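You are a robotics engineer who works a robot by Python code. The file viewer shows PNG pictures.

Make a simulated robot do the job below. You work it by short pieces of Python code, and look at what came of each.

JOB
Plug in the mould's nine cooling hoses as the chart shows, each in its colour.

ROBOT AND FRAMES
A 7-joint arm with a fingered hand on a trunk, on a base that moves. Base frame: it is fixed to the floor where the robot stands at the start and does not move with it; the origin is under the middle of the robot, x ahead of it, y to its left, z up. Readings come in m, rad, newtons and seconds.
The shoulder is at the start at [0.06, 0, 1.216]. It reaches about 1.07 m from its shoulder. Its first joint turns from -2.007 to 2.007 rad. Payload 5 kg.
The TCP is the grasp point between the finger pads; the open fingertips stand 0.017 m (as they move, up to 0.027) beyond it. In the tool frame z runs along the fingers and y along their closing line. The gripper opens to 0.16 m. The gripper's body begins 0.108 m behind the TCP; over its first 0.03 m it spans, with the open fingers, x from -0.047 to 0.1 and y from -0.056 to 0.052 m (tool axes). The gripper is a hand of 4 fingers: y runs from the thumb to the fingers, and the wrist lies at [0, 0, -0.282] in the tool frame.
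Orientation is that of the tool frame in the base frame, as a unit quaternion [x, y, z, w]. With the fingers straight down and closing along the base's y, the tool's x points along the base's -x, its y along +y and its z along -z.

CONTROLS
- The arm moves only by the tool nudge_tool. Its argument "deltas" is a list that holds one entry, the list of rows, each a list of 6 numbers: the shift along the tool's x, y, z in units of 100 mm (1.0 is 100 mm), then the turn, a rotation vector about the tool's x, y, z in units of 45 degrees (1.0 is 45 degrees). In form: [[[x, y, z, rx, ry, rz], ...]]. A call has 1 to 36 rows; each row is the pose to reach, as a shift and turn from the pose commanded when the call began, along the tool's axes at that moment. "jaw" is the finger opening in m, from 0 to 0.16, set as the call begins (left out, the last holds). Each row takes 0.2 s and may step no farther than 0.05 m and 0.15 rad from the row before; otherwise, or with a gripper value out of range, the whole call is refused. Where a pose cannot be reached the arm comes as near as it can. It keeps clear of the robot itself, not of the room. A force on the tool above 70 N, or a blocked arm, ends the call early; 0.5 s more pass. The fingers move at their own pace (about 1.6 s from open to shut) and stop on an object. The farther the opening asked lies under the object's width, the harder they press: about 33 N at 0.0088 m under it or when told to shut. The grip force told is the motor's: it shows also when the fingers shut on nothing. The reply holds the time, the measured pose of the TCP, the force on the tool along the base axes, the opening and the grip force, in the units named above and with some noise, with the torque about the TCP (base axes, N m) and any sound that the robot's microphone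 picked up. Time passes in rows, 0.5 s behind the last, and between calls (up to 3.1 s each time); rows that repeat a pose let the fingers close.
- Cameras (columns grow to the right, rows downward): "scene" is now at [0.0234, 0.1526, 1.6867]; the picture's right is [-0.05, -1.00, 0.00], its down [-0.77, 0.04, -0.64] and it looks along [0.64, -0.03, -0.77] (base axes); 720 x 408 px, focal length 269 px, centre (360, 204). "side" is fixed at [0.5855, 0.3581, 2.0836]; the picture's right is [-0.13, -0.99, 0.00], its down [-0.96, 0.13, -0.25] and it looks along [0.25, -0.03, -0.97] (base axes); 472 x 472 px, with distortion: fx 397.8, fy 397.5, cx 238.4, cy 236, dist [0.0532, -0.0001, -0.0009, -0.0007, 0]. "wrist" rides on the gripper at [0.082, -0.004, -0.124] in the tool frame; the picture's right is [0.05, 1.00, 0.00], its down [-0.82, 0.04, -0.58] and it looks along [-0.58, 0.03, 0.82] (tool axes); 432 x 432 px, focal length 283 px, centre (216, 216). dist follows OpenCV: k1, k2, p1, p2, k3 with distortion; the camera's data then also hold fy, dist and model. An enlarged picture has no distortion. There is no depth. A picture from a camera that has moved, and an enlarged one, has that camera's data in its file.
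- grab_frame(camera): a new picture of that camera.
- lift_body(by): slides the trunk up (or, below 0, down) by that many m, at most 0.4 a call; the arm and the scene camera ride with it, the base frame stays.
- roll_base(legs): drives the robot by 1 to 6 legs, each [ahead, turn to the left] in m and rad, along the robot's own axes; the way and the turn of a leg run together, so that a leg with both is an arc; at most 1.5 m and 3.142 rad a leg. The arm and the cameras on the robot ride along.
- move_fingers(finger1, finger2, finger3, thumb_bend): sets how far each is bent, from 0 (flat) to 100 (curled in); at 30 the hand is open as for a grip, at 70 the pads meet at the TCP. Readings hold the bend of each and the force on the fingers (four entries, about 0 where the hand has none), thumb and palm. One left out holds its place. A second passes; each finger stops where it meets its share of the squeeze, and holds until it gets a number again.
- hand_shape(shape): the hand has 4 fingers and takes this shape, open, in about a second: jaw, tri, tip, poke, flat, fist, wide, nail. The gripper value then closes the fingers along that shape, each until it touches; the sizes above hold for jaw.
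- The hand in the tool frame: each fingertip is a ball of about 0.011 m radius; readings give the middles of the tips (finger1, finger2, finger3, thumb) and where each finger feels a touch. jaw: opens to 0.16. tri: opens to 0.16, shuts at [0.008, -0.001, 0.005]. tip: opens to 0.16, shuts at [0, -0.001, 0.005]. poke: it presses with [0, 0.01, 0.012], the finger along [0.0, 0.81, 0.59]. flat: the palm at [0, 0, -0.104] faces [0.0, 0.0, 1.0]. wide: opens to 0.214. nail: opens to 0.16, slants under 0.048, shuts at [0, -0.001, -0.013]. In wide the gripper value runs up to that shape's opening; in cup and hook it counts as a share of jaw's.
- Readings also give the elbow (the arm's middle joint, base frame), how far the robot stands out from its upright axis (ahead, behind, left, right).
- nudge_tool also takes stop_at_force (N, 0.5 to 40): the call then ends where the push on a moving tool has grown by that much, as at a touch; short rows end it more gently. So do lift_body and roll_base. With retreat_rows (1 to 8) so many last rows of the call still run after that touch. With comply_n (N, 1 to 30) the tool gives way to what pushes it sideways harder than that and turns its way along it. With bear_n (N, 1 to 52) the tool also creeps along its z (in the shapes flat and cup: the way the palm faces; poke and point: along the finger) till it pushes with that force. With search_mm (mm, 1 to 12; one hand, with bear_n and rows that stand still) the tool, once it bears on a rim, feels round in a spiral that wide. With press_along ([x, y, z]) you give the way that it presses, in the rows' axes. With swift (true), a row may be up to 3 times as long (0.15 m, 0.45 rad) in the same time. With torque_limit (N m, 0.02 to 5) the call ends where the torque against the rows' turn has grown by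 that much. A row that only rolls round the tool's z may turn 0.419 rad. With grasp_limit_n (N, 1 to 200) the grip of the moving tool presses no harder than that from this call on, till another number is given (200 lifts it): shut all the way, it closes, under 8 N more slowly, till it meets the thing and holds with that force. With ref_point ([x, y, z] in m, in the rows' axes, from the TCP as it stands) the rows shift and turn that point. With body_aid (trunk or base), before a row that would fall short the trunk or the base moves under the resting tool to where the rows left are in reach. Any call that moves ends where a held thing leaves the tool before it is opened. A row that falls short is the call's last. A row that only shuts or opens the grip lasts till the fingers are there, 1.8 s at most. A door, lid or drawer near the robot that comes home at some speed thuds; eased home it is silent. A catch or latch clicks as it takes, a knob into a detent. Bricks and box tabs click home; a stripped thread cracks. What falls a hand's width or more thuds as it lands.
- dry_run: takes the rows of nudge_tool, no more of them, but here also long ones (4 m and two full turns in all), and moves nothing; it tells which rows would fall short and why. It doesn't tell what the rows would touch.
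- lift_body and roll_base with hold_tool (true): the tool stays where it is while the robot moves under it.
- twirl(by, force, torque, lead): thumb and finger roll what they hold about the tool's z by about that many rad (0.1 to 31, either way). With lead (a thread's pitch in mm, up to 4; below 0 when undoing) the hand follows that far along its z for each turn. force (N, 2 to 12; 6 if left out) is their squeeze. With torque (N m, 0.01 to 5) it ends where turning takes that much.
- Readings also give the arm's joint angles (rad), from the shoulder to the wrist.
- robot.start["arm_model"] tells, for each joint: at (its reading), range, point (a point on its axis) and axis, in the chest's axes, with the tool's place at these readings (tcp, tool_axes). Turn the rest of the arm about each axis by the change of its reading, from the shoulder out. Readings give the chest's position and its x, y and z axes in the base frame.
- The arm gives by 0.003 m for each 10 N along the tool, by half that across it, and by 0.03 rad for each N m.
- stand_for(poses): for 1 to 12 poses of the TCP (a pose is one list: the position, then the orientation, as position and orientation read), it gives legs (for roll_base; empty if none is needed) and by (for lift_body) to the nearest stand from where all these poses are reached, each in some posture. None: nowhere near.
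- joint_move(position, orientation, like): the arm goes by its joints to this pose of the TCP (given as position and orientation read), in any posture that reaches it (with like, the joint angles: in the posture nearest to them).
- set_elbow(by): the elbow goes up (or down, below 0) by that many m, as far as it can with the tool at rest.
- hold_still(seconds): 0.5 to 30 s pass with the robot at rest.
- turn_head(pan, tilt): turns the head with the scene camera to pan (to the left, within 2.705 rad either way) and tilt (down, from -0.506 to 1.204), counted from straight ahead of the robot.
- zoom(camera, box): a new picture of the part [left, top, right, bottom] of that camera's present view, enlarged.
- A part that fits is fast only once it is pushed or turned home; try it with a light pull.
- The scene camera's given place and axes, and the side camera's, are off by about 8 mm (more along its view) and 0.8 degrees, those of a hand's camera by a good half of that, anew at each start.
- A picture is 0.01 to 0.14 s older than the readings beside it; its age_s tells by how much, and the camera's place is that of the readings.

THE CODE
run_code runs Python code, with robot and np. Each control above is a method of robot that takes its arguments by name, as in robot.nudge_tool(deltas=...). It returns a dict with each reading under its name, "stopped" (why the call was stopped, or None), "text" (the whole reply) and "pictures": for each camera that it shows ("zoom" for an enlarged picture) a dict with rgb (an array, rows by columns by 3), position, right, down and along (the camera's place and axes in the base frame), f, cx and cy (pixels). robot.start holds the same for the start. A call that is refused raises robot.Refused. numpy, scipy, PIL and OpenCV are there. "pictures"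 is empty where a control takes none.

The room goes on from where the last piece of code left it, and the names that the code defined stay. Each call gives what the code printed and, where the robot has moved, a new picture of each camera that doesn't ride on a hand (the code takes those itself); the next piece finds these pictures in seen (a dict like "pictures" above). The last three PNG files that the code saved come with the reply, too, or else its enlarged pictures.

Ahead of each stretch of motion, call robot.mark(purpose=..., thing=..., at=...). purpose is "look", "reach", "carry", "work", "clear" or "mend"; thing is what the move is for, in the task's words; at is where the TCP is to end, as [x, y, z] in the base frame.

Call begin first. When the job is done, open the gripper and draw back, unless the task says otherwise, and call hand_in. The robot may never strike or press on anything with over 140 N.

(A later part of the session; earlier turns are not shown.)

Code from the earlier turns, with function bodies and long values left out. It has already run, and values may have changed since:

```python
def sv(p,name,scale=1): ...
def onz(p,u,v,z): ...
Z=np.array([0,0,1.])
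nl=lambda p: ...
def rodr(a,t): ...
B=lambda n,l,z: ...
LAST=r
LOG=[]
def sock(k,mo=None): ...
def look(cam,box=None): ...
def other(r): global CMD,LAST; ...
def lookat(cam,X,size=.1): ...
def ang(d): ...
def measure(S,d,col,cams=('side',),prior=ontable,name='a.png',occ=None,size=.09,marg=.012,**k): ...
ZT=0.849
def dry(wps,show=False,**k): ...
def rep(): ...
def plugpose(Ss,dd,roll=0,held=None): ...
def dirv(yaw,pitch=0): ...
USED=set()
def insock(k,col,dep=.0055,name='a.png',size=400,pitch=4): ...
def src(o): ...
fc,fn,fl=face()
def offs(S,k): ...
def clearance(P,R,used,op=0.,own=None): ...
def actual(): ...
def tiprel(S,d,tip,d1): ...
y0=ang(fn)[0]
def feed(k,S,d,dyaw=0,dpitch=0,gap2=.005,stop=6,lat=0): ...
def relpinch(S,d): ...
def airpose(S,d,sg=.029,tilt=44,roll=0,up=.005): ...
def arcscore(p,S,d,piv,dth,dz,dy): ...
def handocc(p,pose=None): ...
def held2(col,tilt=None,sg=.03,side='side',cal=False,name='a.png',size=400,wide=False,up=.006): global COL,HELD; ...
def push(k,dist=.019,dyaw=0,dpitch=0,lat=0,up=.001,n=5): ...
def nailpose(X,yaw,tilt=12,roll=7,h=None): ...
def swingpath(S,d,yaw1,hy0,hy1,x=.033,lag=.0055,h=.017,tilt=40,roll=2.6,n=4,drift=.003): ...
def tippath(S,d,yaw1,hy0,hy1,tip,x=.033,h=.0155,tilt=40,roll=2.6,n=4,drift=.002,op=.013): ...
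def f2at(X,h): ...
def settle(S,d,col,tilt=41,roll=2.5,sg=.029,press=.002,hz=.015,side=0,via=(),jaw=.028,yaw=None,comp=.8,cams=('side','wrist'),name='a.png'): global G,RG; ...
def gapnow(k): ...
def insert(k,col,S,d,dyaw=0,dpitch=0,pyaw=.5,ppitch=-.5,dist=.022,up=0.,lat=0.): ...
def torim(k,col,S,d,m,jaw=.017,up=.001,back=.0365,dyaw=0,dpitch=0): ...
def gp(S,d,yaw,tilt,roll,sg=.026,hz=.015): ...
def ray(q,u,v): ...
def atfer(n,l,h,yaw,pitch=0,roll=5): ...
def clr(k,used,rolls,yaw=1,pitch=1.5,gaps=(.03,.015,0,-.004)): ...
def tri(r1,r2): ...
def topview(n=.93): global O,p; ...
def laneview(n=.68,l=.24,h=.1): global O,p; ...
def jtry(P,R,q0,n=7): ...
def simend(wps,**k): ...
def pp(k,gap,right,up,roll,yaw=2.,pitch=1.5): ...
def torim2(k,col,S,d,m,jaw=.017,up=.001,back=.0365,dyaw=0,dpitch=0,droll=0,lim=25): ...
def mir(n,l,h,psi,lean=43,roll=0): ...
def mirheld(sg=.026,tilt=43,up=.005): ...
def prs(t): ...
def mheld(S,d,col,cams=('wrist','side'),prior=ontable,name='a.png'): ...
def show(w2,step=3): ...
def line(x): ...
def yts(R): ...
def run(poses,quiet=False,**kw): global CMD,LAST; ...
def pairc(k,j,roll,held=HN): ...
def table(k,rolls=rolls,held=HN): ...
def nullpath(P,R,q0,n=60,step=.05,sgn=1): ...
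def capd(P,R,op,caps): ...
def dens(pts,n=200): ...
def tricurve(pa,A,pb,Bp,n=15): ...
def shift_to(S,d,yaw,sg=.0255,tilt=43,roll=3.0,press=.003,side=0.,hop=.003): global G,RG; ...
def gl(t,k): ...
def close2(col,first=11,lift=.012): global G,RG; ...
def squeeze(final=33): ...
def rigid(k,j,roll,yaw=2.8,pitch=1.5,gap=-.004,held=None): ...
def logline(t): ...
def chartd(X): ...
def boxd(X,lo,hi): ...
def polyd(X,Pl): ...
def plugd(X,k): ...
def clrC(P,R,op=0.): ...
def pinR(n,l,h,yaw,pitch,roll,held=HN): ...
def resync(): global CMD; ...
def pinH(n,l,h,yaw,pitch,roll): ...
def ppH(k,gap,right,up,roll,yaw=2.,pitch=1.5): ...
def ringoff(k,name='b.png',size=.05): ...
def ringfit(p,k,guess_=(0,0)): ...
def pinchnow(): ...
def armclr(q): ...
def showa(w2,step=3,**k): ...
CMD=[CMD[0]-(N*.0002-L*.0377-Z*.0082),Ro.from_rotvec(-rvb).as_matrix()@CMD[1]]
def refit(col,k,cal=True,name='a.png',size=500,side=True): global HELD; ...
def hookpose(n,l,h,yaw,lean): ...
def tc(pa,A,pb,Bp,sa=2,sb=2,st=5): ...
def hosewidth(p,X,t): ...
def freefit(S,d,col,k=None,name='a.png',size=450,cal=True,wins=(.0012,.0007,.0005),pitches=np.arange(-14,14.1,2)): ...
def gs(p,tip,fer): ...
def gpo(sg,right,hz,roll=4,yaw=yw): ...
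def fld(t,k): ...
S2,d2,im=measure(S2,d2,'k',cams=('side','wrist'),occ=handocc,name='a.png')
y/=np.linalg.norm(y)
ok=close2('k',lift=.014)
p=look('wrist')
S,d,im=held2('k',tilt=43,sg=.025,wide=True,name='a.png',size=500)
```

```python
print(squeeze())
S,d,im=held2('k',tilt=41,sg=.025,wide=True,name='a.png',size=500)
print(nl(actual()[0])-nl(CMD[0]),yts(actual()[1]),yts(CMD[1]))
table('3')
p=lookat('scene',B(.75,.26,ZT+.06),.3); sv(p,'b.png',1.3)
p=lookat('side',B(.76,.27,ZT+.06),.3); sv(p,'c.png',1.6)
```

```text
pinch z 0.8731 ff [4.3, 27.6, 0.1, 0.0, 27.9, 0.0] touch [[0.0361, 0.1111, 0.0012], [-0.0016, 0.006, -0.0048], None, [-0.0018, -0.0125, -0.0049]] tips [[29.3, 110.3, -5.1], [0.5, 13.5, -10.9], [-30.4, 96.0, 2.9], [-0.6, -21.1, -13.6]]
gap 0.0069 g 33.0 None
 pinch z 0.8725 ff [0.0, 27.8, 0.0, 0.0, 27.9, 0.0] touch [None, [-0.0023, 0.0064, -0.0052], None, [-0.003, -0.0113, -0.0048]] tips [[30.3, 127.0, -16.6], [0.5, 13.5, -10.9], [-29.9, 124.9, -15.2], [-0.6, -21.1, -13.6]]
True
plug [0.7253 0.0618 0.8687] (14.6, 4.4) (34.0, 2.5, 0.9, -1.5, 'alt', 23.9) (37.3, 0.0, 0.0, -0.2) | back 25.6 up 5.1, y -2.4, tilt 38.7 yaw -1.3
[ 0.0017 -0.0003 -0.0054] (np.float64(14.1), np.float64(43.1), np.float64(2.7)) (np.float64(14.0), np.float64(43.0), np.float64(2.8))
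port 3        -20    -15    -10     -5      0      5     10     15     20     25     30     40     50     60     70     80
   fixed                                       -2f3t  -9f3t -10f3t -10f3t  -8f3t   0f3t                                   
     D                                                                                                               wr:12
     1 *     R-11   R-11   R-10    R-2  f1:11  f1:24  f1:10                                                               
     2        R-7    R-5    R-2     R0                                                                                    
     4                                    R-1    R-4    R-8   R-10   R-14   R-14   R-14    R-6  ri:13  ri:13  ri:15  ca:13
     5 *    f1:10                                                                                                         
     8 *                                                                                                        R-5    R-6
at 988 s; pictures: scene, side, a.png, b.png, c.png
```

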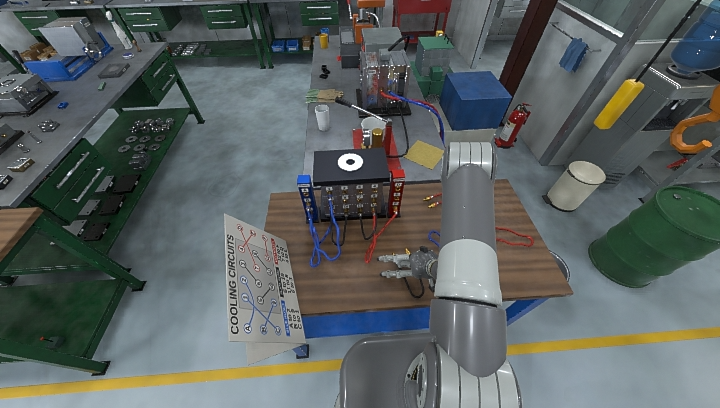

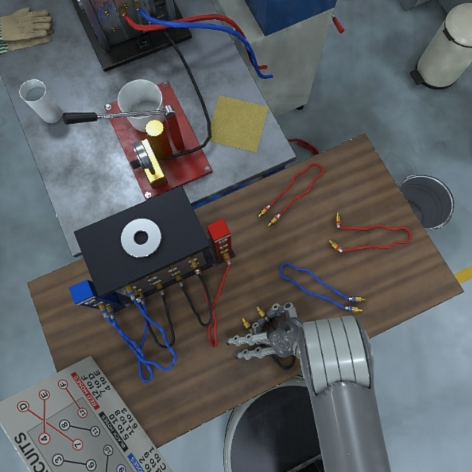

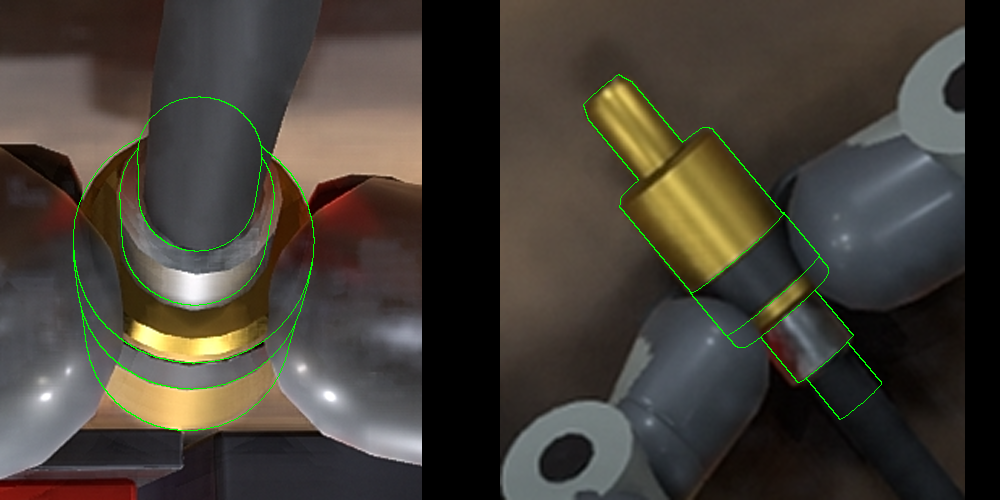

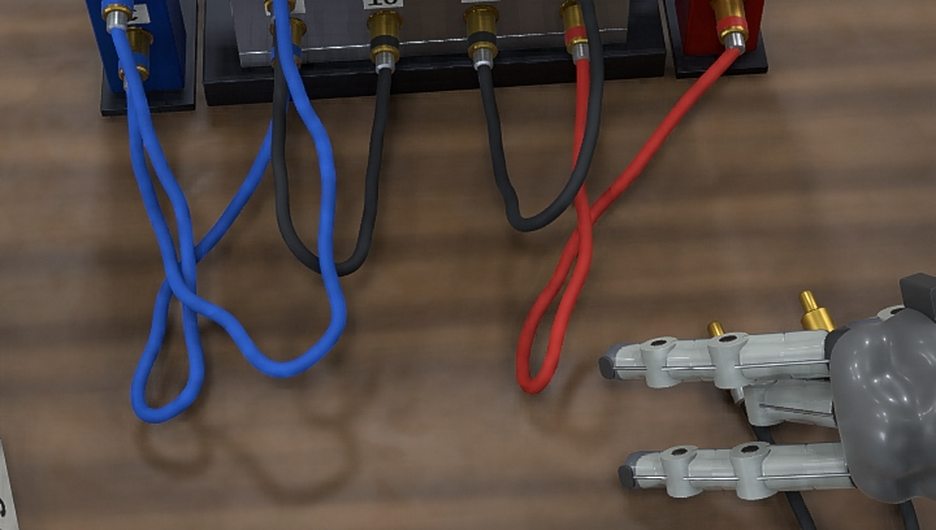

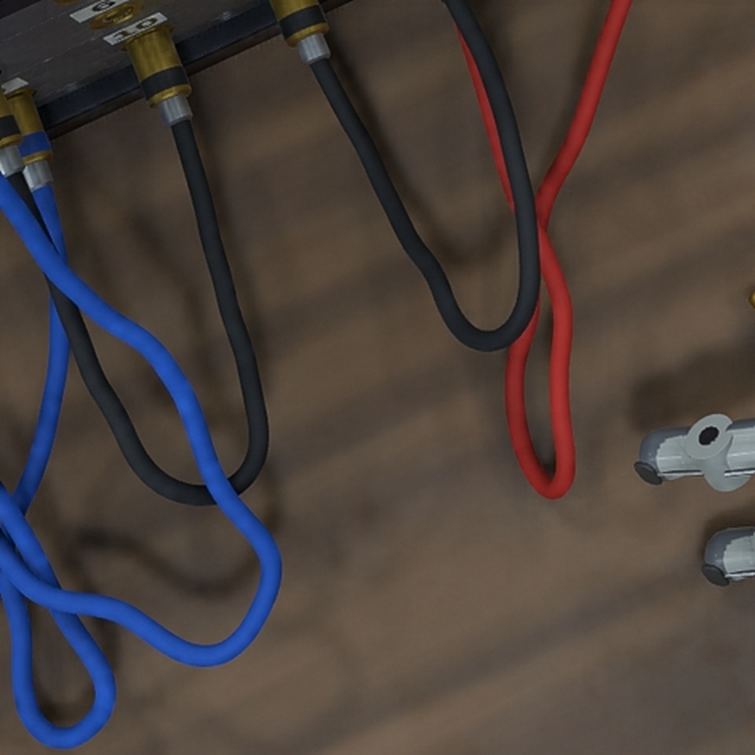

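```python
resync()
w=[pinH(.695,.058,.08,12,3,4),pinH(.665,.11,.19,6,2,6),pinH(.675,.24,.228,2,2,7),pinH(.715,.258,.228,2,2,7)]
robot.mark(purpose='carry',thing='black hose 6-3, first plug to port 3',at=ppH('3',0,0,0,7)[0].tolist())
r=run(dry(w,vmax=.03,wmax=.1,rad=.04,show=True)); rep()
p=look('wrist'); sv(p,'a.png',2)
p=lookat('scene',B(.72,.26,ZT+.06),.3); sv(p,'b.png',1.3)
p=lookat('side',B(.72,.27,ZT+.06),.3); sv(p,'c.png',1.6)
```

```text
resync [ 1.9 -0.3 -5.1] [-0.1  -0.11  0.05]
[[ 0.23  1.23 -0.17  2.13 -0.35 -1.21 -1.13  0.  ]
 [ 0.17  1.   -0.17  2.34 -0.28 -1.14 -1.12  0.  ]
 [ 0.07  0.77 -0.14  2.53 -0.18 -1.05 -1.11  0.  ]
 [-0.13  0.65 -0.05  2.57  0.09 -0.95 -1.12  0.01]
 [-0.29  0.62 -0.01  2.48  0.27 -0.78 -1.18  0.  ]]
Traceback (most recent call last):
  File "code526", line 4, in <module>
    r=run(dry(w,vmax=.03,wmax=.1,rad=.04,show=True)); rep()
          ~~~^^^^^^^^^^^^^^^^^^^^^^^^^^^^^^^^^^^^^^
  File "code34", line 6, in dry
    if 'every row is in reach' not in t: print(simq(poses)[::3].round(2));raise RuntimeError(t)
                                                                          ^^^^^^^^^^^^^^^^^^^^^
RuntimeError: would fall short: row 10, 11 (row 10: joint 4 at its end (1 is at the shoulder); short by 0.029 m and 0.017 rad; another posture of the arm reaches the last pose; with body_aid the robot looks for a place from which the rows are in reach)
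at 988 s; pictures: scene, side
```

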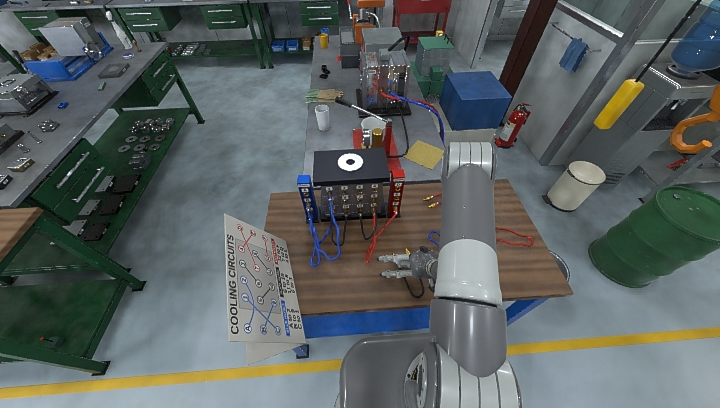

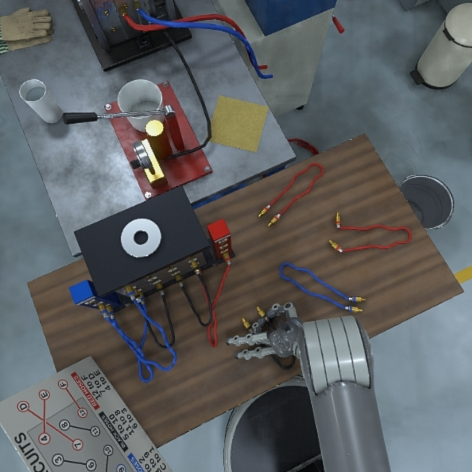

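```python
w=[pinH(.695,.058,.08,12,-4,4),pinH(.668,.11,.185,6,-18,6),pinH(.675,.24,.215,2,-18,7),pinH(.72,.26,.225,2,-6,7)]
r=run(dry(w,vmax=.03,wmax=.1,rad=.04,show=True)); rep()
p=look('wrist'); sv(p,'a.png',2)
p=lookat('scene',B(.72,.26,ZT+.06),.3); sv(p,'b.png',1.3)
p=lookat('side',B(.72,.27,ZT+.06),.3); sv(p,'c.png',1.6)
```

```text
14 rows
[[ 0.21  1.22 -0.18  2.14 -0.36 -1.17 -1.12  0.  ]
 [ 0.06  0.9  -0.22  2.3  -0.51 -0.78 -1.    0.  ]
 [ 0.01  0.63 -0.12  2.38 -0.74 -0.37 -0.8   0.  ]
 [-0.21  0.56 -0.09  2.38 -0.57 -0.25 -0.75  0.  ]
 [-0.53  0.6  -0.29  2.37 -0.24 -0.43 -0.79  0.  ]]
t 991.8 nl [0.7264 0.2623 1.063 ] err [-0.5114 -1.0823 -0.3727] F [ 0.6 -0.3 -1.1] T [-0.06 -0.09 -0.01] gap 0.1345 grip 25.6 q [-0.56  0.61 -0.31  2.36 -0.19 -0.48 -0.8 ]  
 pinch z 1.0741 ff [0.0, 26.1, 0.0, 0.0, 25.9, 0.1] touch [None, [0.0014, 0.005, -0.0014], None, [0.002, -0.0116, -0.0017]] tips [[29.7, 126.0, -17.3], [-0.8, 12.4, -10.4], [-30.3, 125.0, -17.5], [-0.4, -20.1, -14.3]]
at 992 s; pictures: scene, side, a.png, b.png, c.png
```

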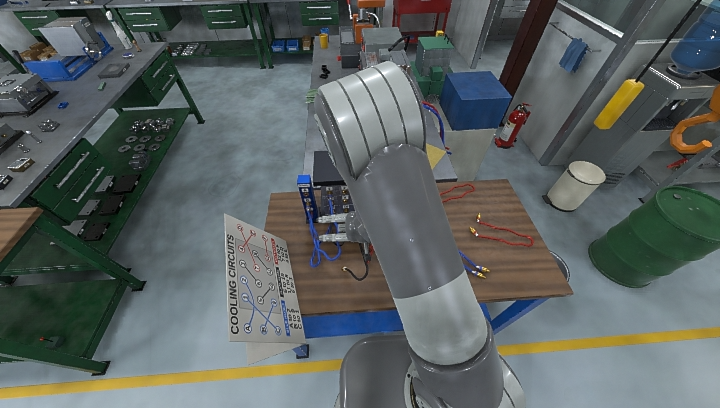

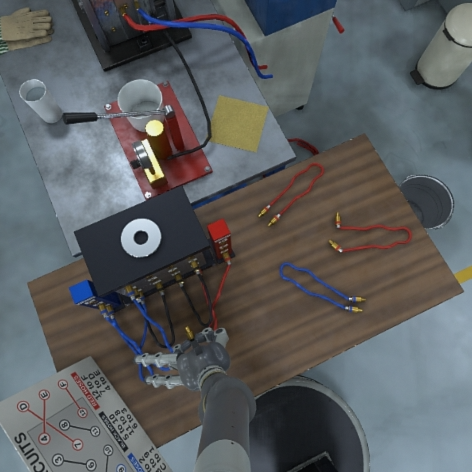

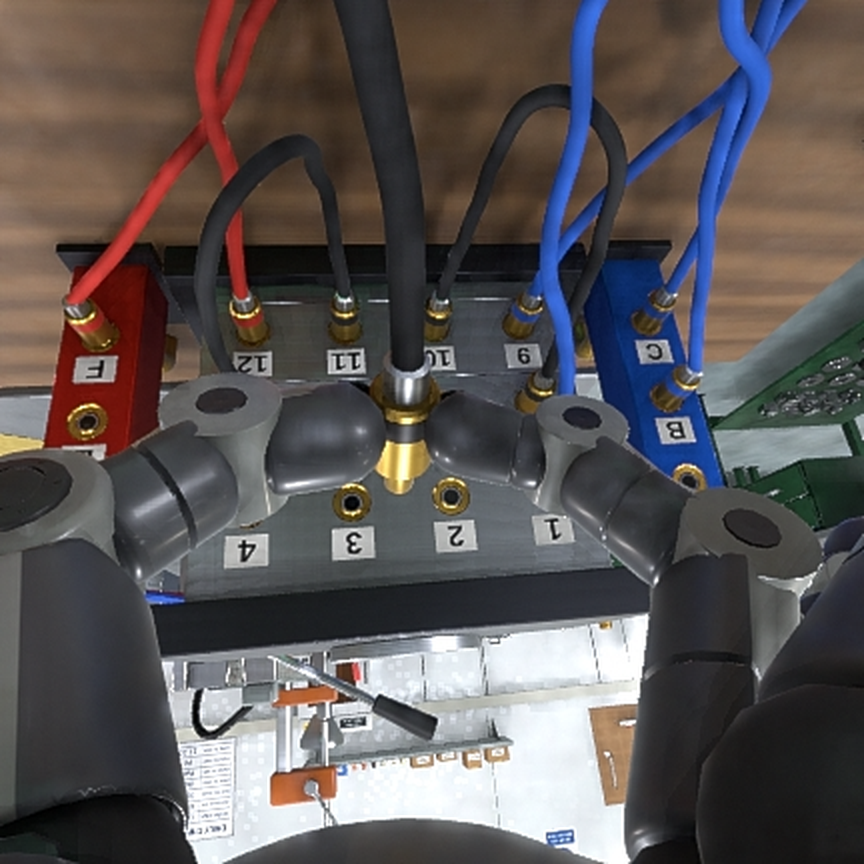

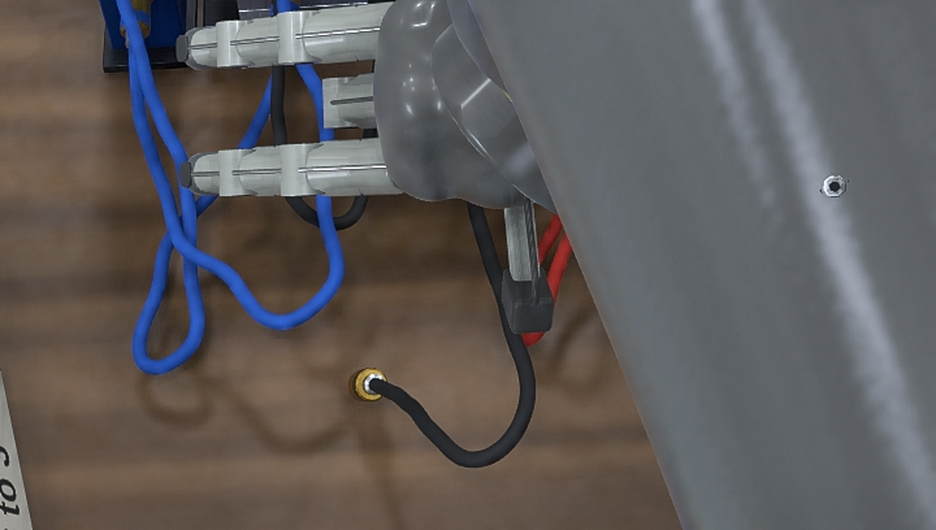

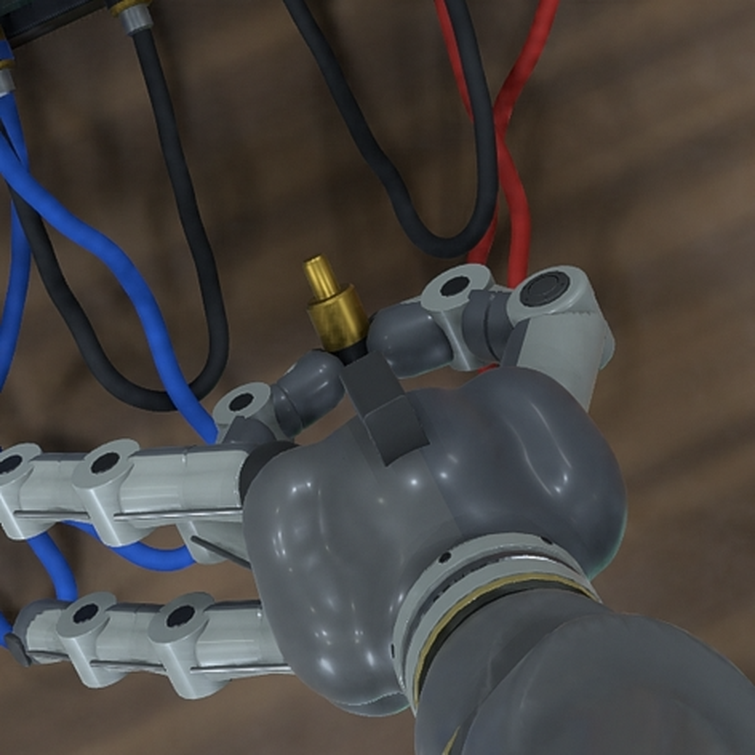

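```python
pc=lookat('scene',B(.72,.26,ZT+.06),.3)
S,d,im=held2('k',tilt=30,sg=.025,wide=True,name='a.png',size=500,up=.008)
for h in (0.0,.03,.05,.07): print(h,(nl(onz(pc,371/1.3,385/1.3,ZT+h))-[0,0,ZT]).round(3))
pz=lookat('scene',onz(pc,371/1.3,385/1.3,ZT+.05),.06); sv(pz,'b.png',1.3); print(pz['f'],pz['position'])
```

```text
plug [0.745  0.258  1.0704] (-2.5, 17.0) (33.1, 14.0, -2.1, -1.5, 'alt', 25.4) (36.8, 0.0, -0.1, 0.2) | back 22.0 up 10.0, y -2.9, tilt 15.1 yaw -2.9
0.0 [0.68 0.32 0.  ]
0.03 [0.666 0.319 0.03 ]
0.05 [0.656 0.318 0.05 ]
0.07 [0.646 0.317 0.07 ]
1883.7 [0.1014 0.3342 1.8413]
at 992 s; pictures: a.png, b.png
```

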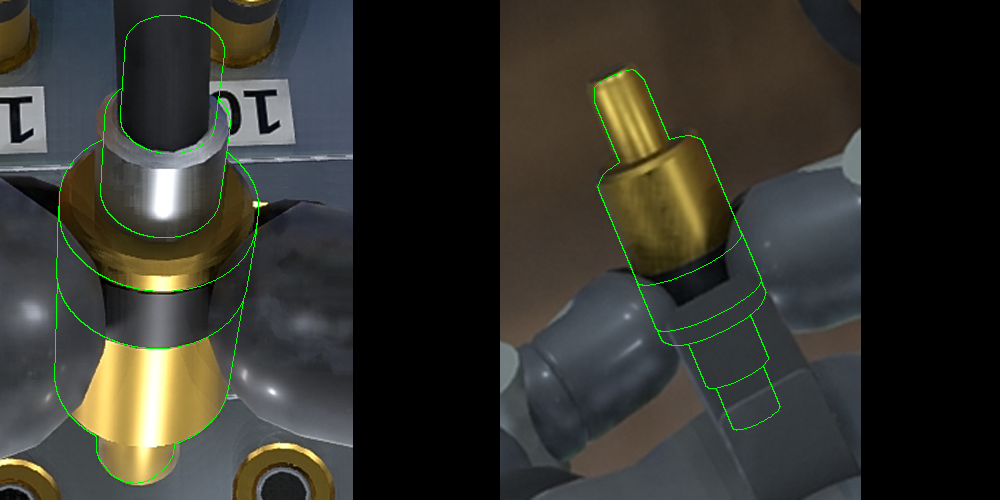

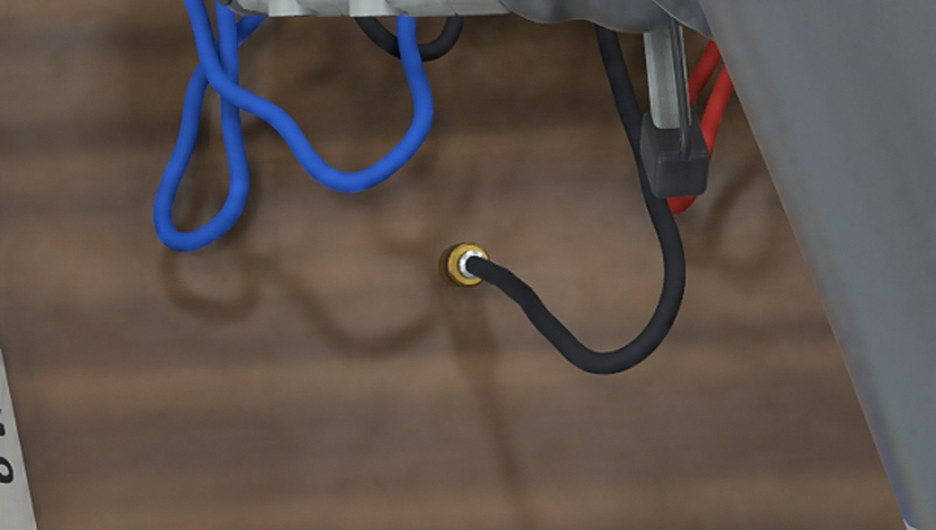

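```python
for roll in (3,7,40,50):
  for yaw,pitch in [(2,1.5),(4,6),(6,8),(3,12)]:
    P,R=tiprel(S,d,sock('3')+fn*.005,dirv(y0+yaw,pitch)) if False else plugpose(sock('3')+fn*.005-dirv(y0+yaw,pitch)*.014,dirv(y0+yaw,pitch),roll)
    print(roll,yaw,pitch,np.round(yts(R),1),[(round(a*1e3,1),b) for a,b in clearance(P,R,USED)[:4]])
```

```text
3 2 1.5 [ 3.7 16.8 -0.2] [(np.float64(-1.7), 'f3-top'), (np.float64(3.7), 'f3-face'), (np.float64(8.2), 'f3-1'), (np.float64(53.2), 'f3-mfL')]
3 4 6 [ 5.7 21.3 -0.4] [(np.float64(5.9), 'f3-top'), (np.float64(6.7), 'f3-1'), (np.float64(10.2), 'f3-face'), (np.float64(52.8), 'th-8')]
3 6 8 [ 7.7 23.3 -0.5] [(np.float64(5.8), 'f3-1'), (np.float64(11.1), 'f3-top'), (np.float64(15.5), 'f3-face'), (np.float64(51.1), 'th-8')]
3 3 12 [ 4.6 27.3 -0.6] [(np.float64(4.8), 'f3-1'), (np.float64(9.5), 'f3-top'), (np.float64(10.7), 'f3-face'), (np.float64(49.1), 'th-8')]
7 2 1.5 [ 3.8 16.9  3.8] [(np.float64(-3.2), 'f3-top'), (np.float64(3.8), 'f3-face'), (np.float64(16.4), 'f3-1'), (np.float64(53.1), 'th-8')]
7 4 6 [ 6.1 21.4  3.6] [(np.float64(4.5), 'f3-top'), (np.float64(11.0), 'f3-face'), (np.float64(15.0), 'f3-1'), (np.float64(49.9), 'th-8')]
7 6 8 [ 8.2 23.4  3.5] [(np.float64(9.9), 'f3-top'), (np.float64(14.2), 'f3-1'), (np.float64(15.8), 'th-face'), (np.float64(48.2), 'th-8')]
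7 3 12 [ 5.5 27.4  3.3] [(np.float64(8.1), 'f3-top'), (np.float64(12.4), 'f3-face'), (np.float64(12.8), 'f3-1'), (np.float64(46.2), 'th-8')]
40 2 1.5 [ 5.3 18.7 36.7] [(np.float64(1.6), 'palm-top'), (np.float64(16.9), 'th-face'), (np.float64(25.5), 'palm-mfR'), (np.float64(29.3), 'th-8')]
40 4 6 [10.7 24.2 36.3] [(np.float64(3.4), 'palm-top'), (np.float64(14.4), 'th-face'), (np.float64(24.7), 'palm-mfR'), (np.float64(26.0), 'th-8')]
40 6 8 [14.1 26.7 36. ] [(np.float64(2.1), 'palm-top'), (np.float64(12.4), 'th-face'), (np.float64(22.3), 'palm-mfR'), (np.float64(24.5), 'th-8')]
40 3 12 [13.9 31.5 35.3] [(np.float64(13.0), 'palm-top'), (np.float64(13.5), 'th-face'), (np.float64(22.3), 'th-8'), (np.float64(30.9), 'palm-mfR')]
50 2 1.5 [ 6.2 19.6 46.7] [(np.float64(-0.1), 'palm-top'), (np.float64(11.9), 'palm-mfR'), (np.float64(16.8), 'th-face'), (np.float64(20.4), 'th-8')]
50 4 6 [12.9 26.1 46.1] [(np.float64(1.6), 'palm-top'), (np.float64(11.5), 'palm-mfR'), (np.float64(13.9), 'th-face'), (np.float64(16.9), 'th-8')]
50 6 8 [17.  28.9 45.8] [(np.float64(0.3), 'palm-top'), (np.float64(8.8), 'palm-mfR'), (np.float64(11.7), 'th-face'), (np.float64(15.5), 'th-8')]
50 3 12 [17.9 34.5 44.9] [(np.float64(9.5), 'palm-top'), (np.float64(12.2), 'th-face'), (np.float64(12.9), 'th-8'), (np.float64(19.2), 'palm-mfR')]
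at 992 s; pictures: none, as the robot has not moved
```

```python
Pp=ppH('3',.026,0,0,5,yaw=4,pitch=6)
w=[pinH(.77,.235,.196,3,12,4),pinH(.84,.232,.191,4,8,5),Pp]
r=run(dry(w,vmax=.024,wmax=.1,rad=.04)); rep()
S,d,im=held2('k',cal=True,wide=True,name='a.png',size=500); print(offs(S+d*.014,'3'))
p=lookat('scene',B(.76,.28,ZT+.06),.25); sv(p,'b.png',1.3)
p=look('wrist'); sv(p,'c.png',2)
```

```text
t 993.8 nl [0.8793 0.2392 1.0304] err [ 1.3485 -1.9974  0.0174] F [-0.3 -0.   0.1] T [ 0.01 -0.04  0.02] gap 0.1346 grip 25.7 q [ 0.16  0.89  0.38  1.73 -0.84  0.29 -1.01]  
 pinch z 1.0410 ff [0.1, 26.1, 0.0, 0.0, 25.8, 0.0] touch [None, [0.0019, 0.005, -0.0027], None, [0.0032, -0.0115, -0.0022]] tips [[29.7, 126.0, -17.3], [-0.8, 12.4, -10.4], [-30.3, 125.0, -17.5], [-0.4, -20.1, -14.3]]
sockets 2 [-0.4  1.3] [0.4 0.4]
plug [0.8998 0.2379 1.0316] (4.1, 7.0) (30.4, 1.0, -0.2, 0.0, 'alt', 24.7) (31.3, 0.0, 0.0, -0.0) | back 21.8 up 10.2, y -3.1, tilt 14.2 yaw -2.5
[-9.7 -0.4 -0.7]
at 994 s; pictures: scene, side, a.png, b.png, c.png
```

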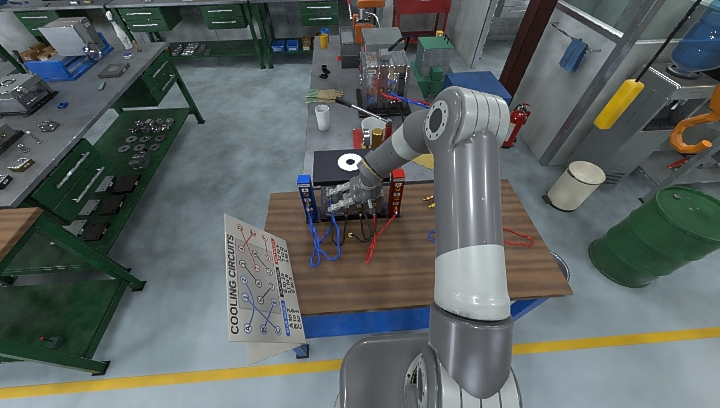

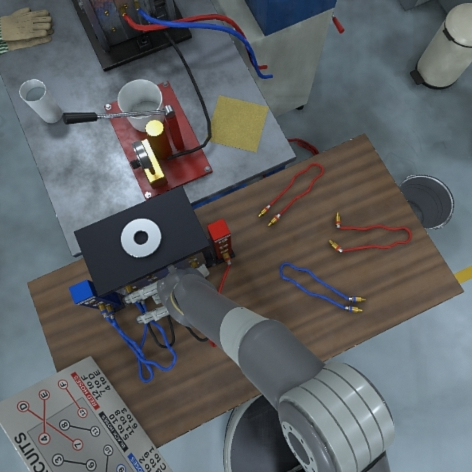

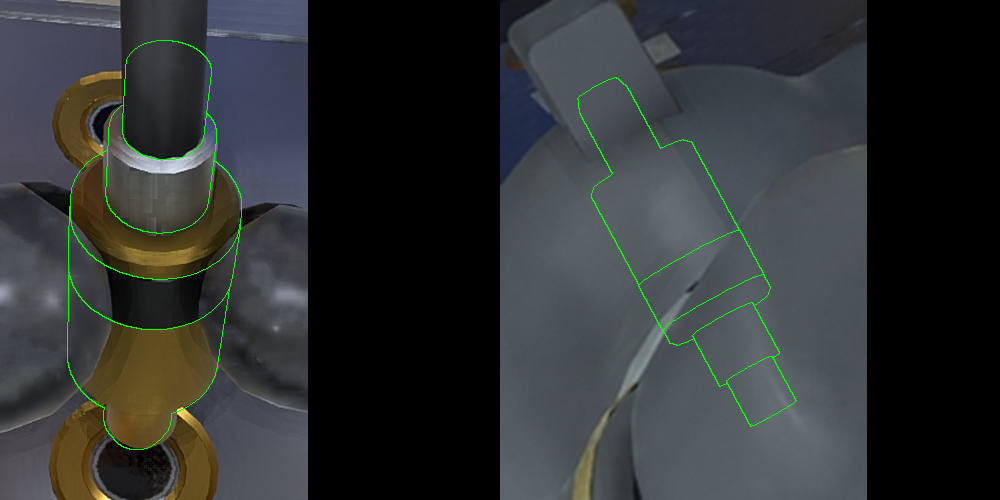

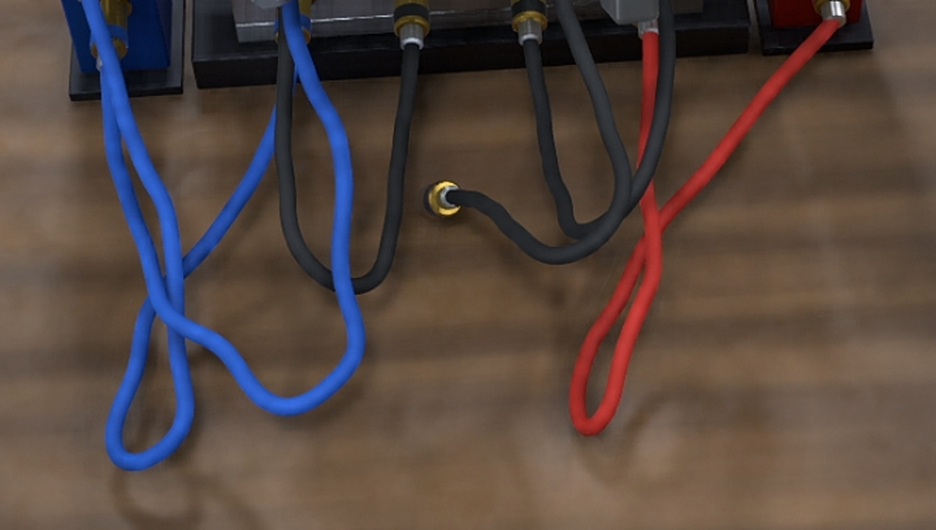

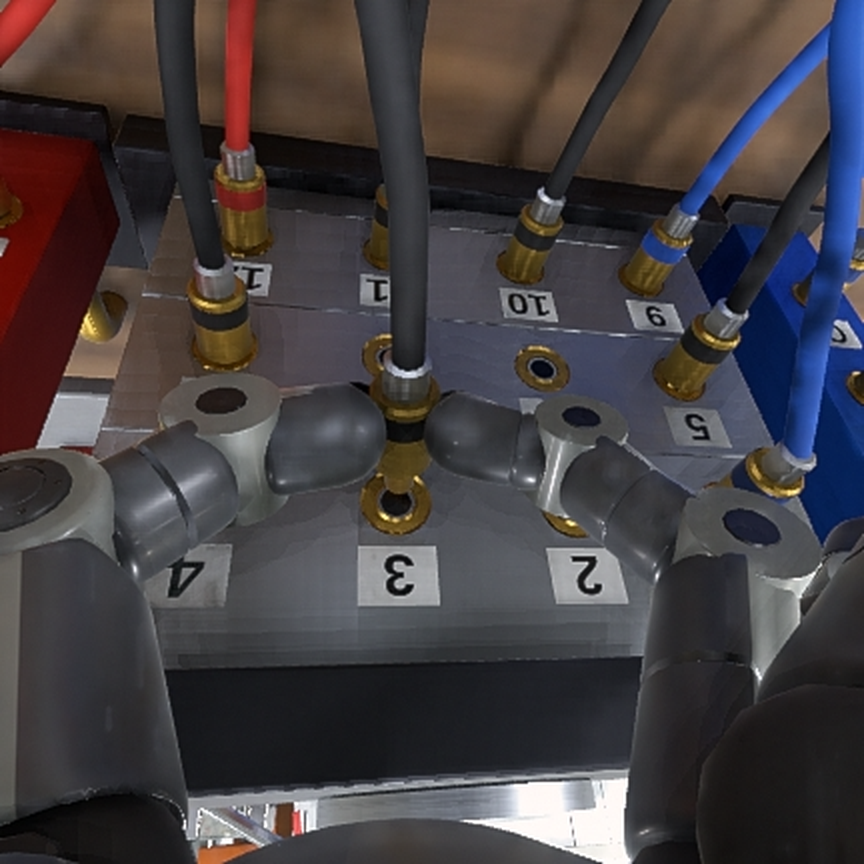

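```python
robot.mark(purpose='work',thing='black hose plug into port 3',at=(CMD[0]+fn*.024).tolist())
g0=(sock('3')-S)@fn-gapnow('3')
r=feed('3',S,d,dyaw=0,dpitch=4,gap2=.0045,stop=6); rep()
print('gap',(gapnow('3')+g0)*1e3,[(round(a*1e3,1),b) for a,b in clearance(*actual(),USED)[:3]])
p=lookat('wrist',sock('3')-fn*.02,.07); sv(p,'c.png',1.5)
```

```text
t 996.0 nl [0.8931 0.241  1.0325] err [0. 0. 0.] F [ 0.5 -2.9 -2.3] T [ 0.    0.   -0.07] gap 0.1348 grip 26.3 q [ 0.09  0.88  0.3   1.73 -0.84  0.21 -0.93] STOP stopped in row 7: the force on the tool changed by as much as was asked; the commanded pose now lies on the row's line, as far along as the tool got 
  >> ["stopped in row 7: the force on the tool changed by as much as was asked; the commanded pose now lies on the row's line, as far along as the tool got"]
 pinch z 1.0455 ff [0.0, 25.4, 0.0, 0.0, 27.9, 0.0] touch [None, [0.0001, 0.005, -0.0007], None, [-0.0015, -0.0121, -0.0012]] tips [[29.7, 126.0, -17.3], [-0.8, 12.4, -10.4], [-30.3, 125.0, -17.5], [-0.4, -20.1, -14.3]]
gap 10.95700337617217 [(np.float64(7.6), 'f3-top'), (np.float64(13.5), 'f3-face'), (np.float64(15.3), 'f3-1')]
at 997 s; pictures: scene, side, c.png
```

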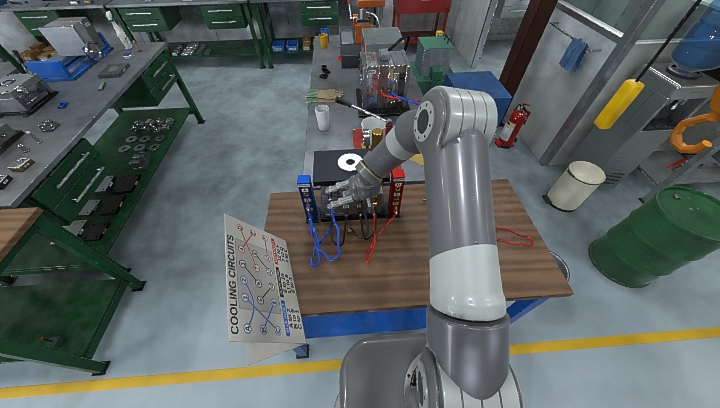

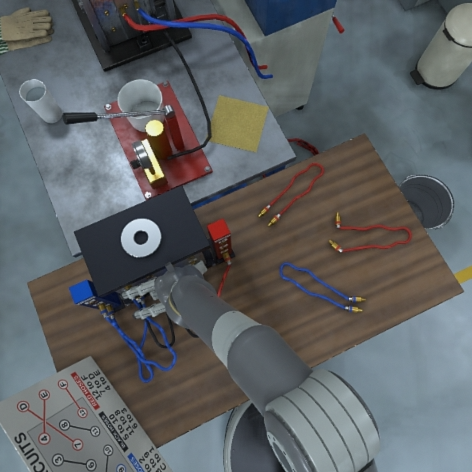

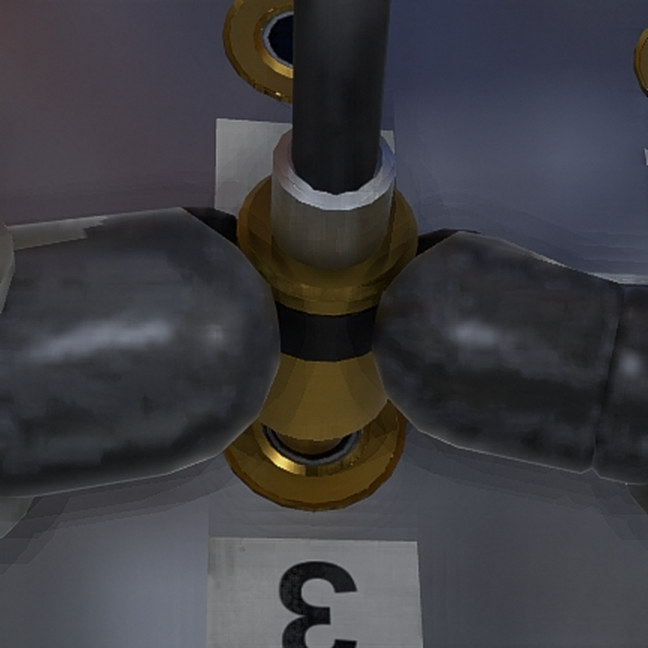

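```python
S,d,m=insock('3','k',dep=.009,pitch=0,size=500); print(nl(np.array(LAST['force']))); print(offs(S,'3'),offs(S-d*.023,'3'))
```

```text
sockets 1 [1. 1.] [0. 0.]
gap -2.2 mm dir (-1.8, -8.0) (15.4, -10.0, 0.6, -0.8, 'alt', 5.0) pinch back 37.8 left -2.0 up 3.1
[ 0.528  -2.9054 -2.3   ]
[ 2.2 -1.4  1.5] [-20.5  -0.7   4.8]
at 997 s; pictures: a.png
```

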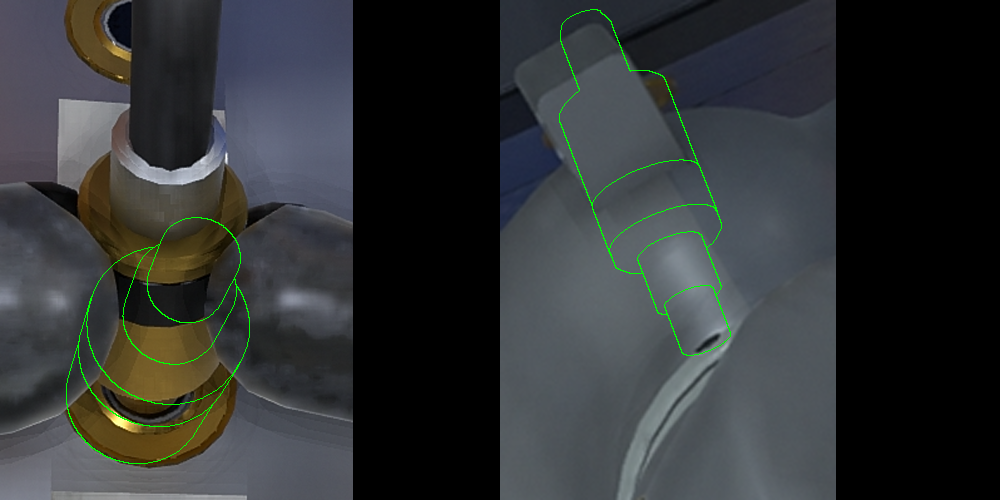

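```python
S,d,im=held2('k',cal=True,side=False,wide=True,name='a.png',size=600); print('tip',offs(S+d*.014,'3'),'S',offs(S,'3'),'M',offs(S-d*.023,'3')); print(yts(actual()[1]))
```

```text
sockets 1 [1. 1.] [0. 0.]
plug [0.9122 0.2381 1.0344] (3.5, 3.4) (37.1, -6.5, -0.5, 0.0, 'alt', 26.9) (37.2, 0.0, 0.0, -0.0) | back 23.0 up 10.9, y -3.2, tilt 20.6 yaw -3.0
tip [ 2.8 -0.2  1.3] S [-11.1  -1.1   0.4] M [-34.   -2.6  -0.9]
(np.float64(5.4), np.float64(24.2), np.float64(1.1))
at 997 s; pictures: a.png
```

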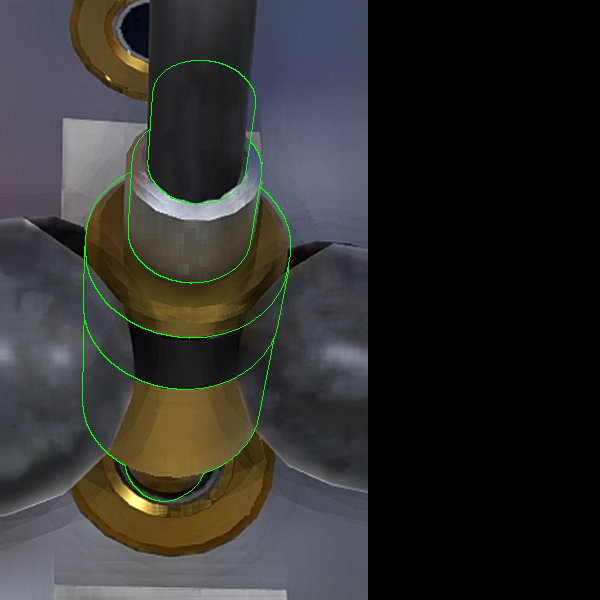

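```python
g0=(sock('3')-S)@fn-gapnow('3')
tip=S+d*.014;P0,R0=CMD[0].copy(),CMD[1].copy();ps=[]
for a,adv in [(.5,.0005),(1,.002),(1,.004),(1,.006),(1,.0075)]:
    Rm=rodr(fn,np.radians(-1.5*a))@rodr(Z,np.radians(-1.7*a))@rodr(fl,np.radians(1.2*a))
    ps.append((tip+Rm@(P0-tip)+fn*adv-fl*.0007*a-Z*.0011*a,Rm@R0))
print([(round(a*1e3,1),b) for a,b in clearance(*ps[-1],USED)[:3]])
r=run(ps,stop_at_force=8); rep()
S,d,im=held2('k',cal=True,side=False,wide=True,name='a.png',size=600); print('tip',offs(S+d*.014,'3'),'S',offs(S,'3'),'M',offs(S-d*.023,'3')); print(yts(actual()[1]))
```

```text
[(np.float64(-2.4), 'f3-top'), (np.float64(1.5), 'f3-face'), (np.float64(10.9), 'f3-1')]
t 999.2 nl [0.8959 0.2419 1.0336] err [0. 0. 0.] F [-2.2 -2.5  0.1] T [-0.02 -0.02 -0.09] gap 0.1348 grip 27.4 q [ 0.07  0.89  0.3   1.69 -0.84  0.29 -0.94] STOP stopped in row 5: the force on the tool changed by as much as was asked; the commanded pose now lies on the row's line, as far along as the tool got 
 pinch z 1.0458 ff [0.0, 26.2, 0.0, 0.0, 28.3, 0.0] touch [None, [-0.0002, 0.0059, -0.001], None, [-0.0016, -0.0134, -0.0013]] tips [[29.7, 126.0, -17.3], [-0.8, 12.4, -10.4], [-30.3, 125.0, -17.5], [-0.4, -20.1, -14.3]]
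sockets 1 [-0.   0.9] [0. 0.]
plug [0.9156 0.2389 1.0346] (2.0, 3.2) (38.8, 1.5, -0.2, 0.0, 'alt', 28.1) (39.2, 0.0, 0.0, -0.0) | back 22.8 up 11.0, y -3.2, tilt 19.1 yaw -3.0
tip [6.2 0.2 1.4] S [-7.7 -0.4  0.6] M [-30.7  -1.3  -0.7]
(np.float64(3.9), np.float64(22.5), np.float64(-0.0))
at 999 s; pictures: scene, side, a.png
```

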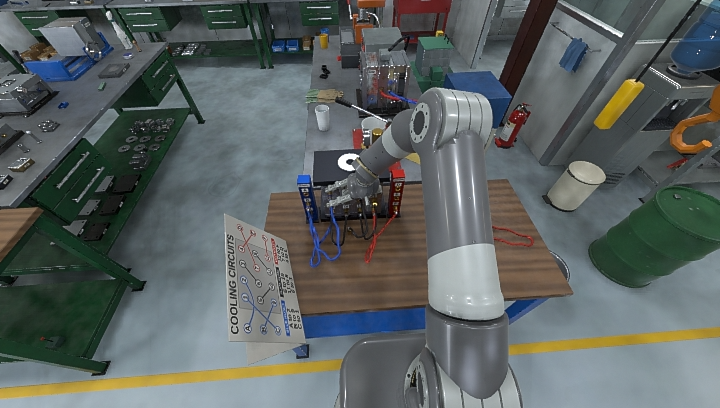

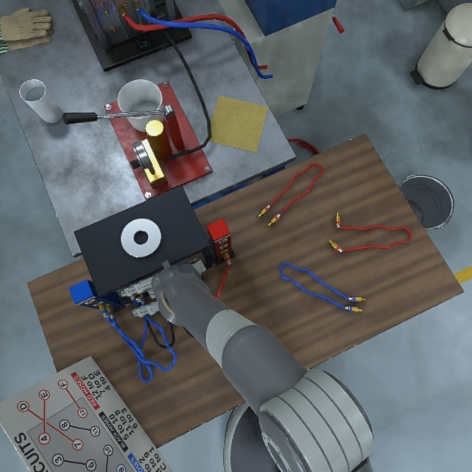

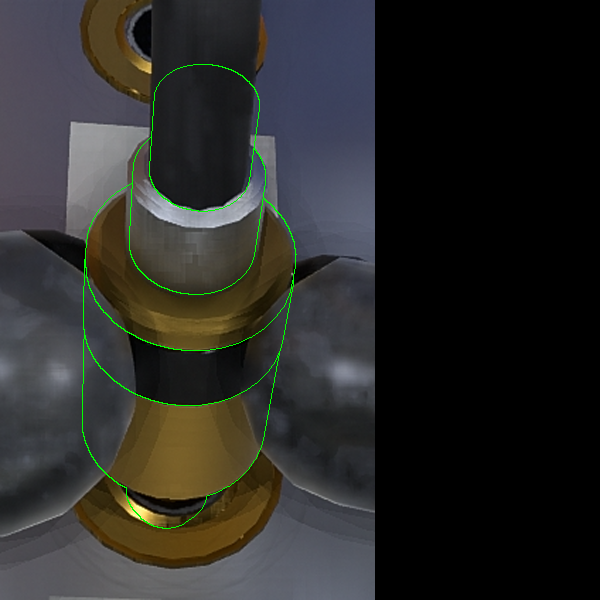

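```python
m,Pa,Ra=pinchnow()
S0=sock('3')-fn*.0057
P1,R1=torim2('3','k',S0,fn,m,jaw=.017,up=0,back=.037,dyaw=-1.5,dpitch=10,droll=6.5)
print(yts(actual()[1]),[(round(a*1e3,1),b) for a,b in clearance(CMD[0]+fn*.007,CMD[1],USED)[:3]])
p=lookat('wrist',sock('3')-fn*.03,.08); sv(p,'c.png',1.5)
m,Pa,Ra=pinchnow(); print(offs(m,'3'))
```

```text
t 1001.4 nl [0.8886 0.2433 1.0236] err [ 2.154   0.0522 -0.2627] F [ 0.4 -0.7 -0.3] T [ 0.03  0.03 -0.03] gap 0.0179 grip 0.0 q [-0.21  0.86 -0.09  1.87 -0.61 -0.28 -0.66]  
 pinch z 1.0340 ff [0.0, 0.0, 0.0, 0.0, 1.0, 0.0] touch [None, None, None, [-0.0068, -0.0136, -0.0022]] tips [[30.1, 125.2, -15.6], [0.3, 19.0, -11.5], [-30.0, 124.4, -15.2], [-0.1, -21.8, -13.9]]
(np.float64(2.6), np.float64(33.4), np.float64(5.9)) [(np.float64(6.2), 'f3-top'), (np.float64(10.9), 'f3-face'), (np.float64(17.5), 'f3-1')]
[-42.5   2.3   0.1]
at 1001 s; pictures: scene, side, c.png
```

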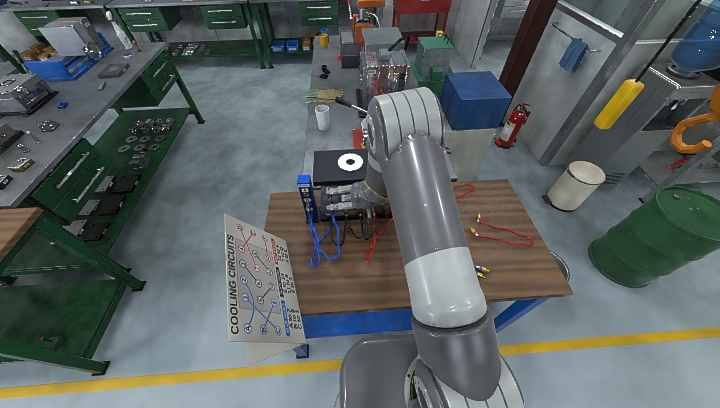

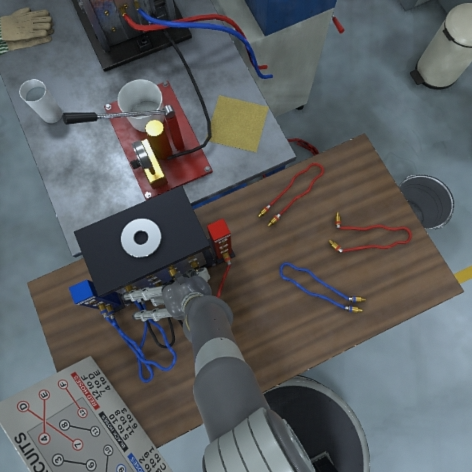

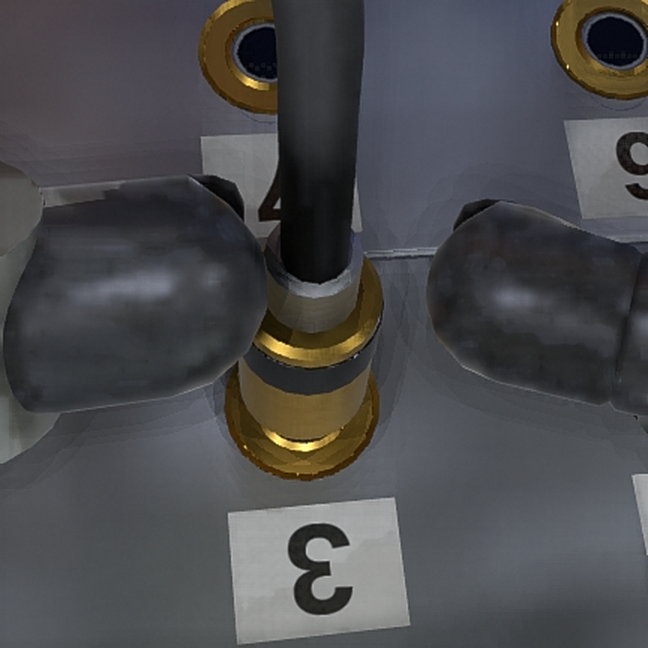

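```python
Pn=CMD[0]-fl*.0025
r=run([(Pn,CMD[1])]*3,jaw=.002,grasp_limit_n=25); rep()
r=other(robot.move_fingers(finger1=0,finger3=0)); rep()
if r['finger forces'][1]>8:
    r=push('3',dist=.021)
p=lookat('wrist',sock('3')-fn*.03,.08); sv(p,'c.png',1.5)
m,Pa,Ra=pinchnow(); print(offs(m,'3'))
```

```text
t 1003.2 nl [0.8868 0.2407 1.0238] err [ 0.383  -0.0229 -0.0627] F [-0.7  1.9  0.3] T [-0.02 -0.    0.  ] gap 0.0055 grip 24.8 q [-0.2   0.86 -0.09  1.87 -0.62 -0.28 -0.66]  
 pinch z 1.0343 ff [0.0, 21.0, 0.0, 0.1, 18.9, 0.0] touch [None, [-0.0052, 0.0051, -0.0021], None, [-0.0071, -0.0105, -0.002]] tips [[30.0, 106.8, -1.1], [-0.7, 11.9, -10.6], [-30.0, 106.6, 0.1], [-0.2, -19.9, -15.0]]
 pinch z 1.0343 ff [0.1, 21.0, 0.0, 0.1, 19.2, 0.0] touch [None, [-0.0064, 0.0049, -0.0026], None, [-0.0069, -0.0114, -0.0019]] tips [[29.4, 126.2, -15.7], [-0.7, 11.9, -10.6], [-30.2, 126.1, -16.4], [-0.2, -19.9, -15.0]]
t 1005.6 nl [0.8974 0.2421 1.0219] err [-9.97    1.4557 -2.9627] F [-22.6   2.7  -3.8] T [-0.01 -0.06 -0.12] gap 0.1333 grip 27.4 q [-0.17  0.88 -0.06  1.83 -0.67 -0.23 -0.65]  {'heard': 'snap'}
  ff [0.0, 29.8, 0.0, 0.1, 25.1, 0.0] f3 gap 7.7 heard snap
[-32.8  -1.8  -1.8]
at 1006 s; pictures: scene, side, c.png
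```

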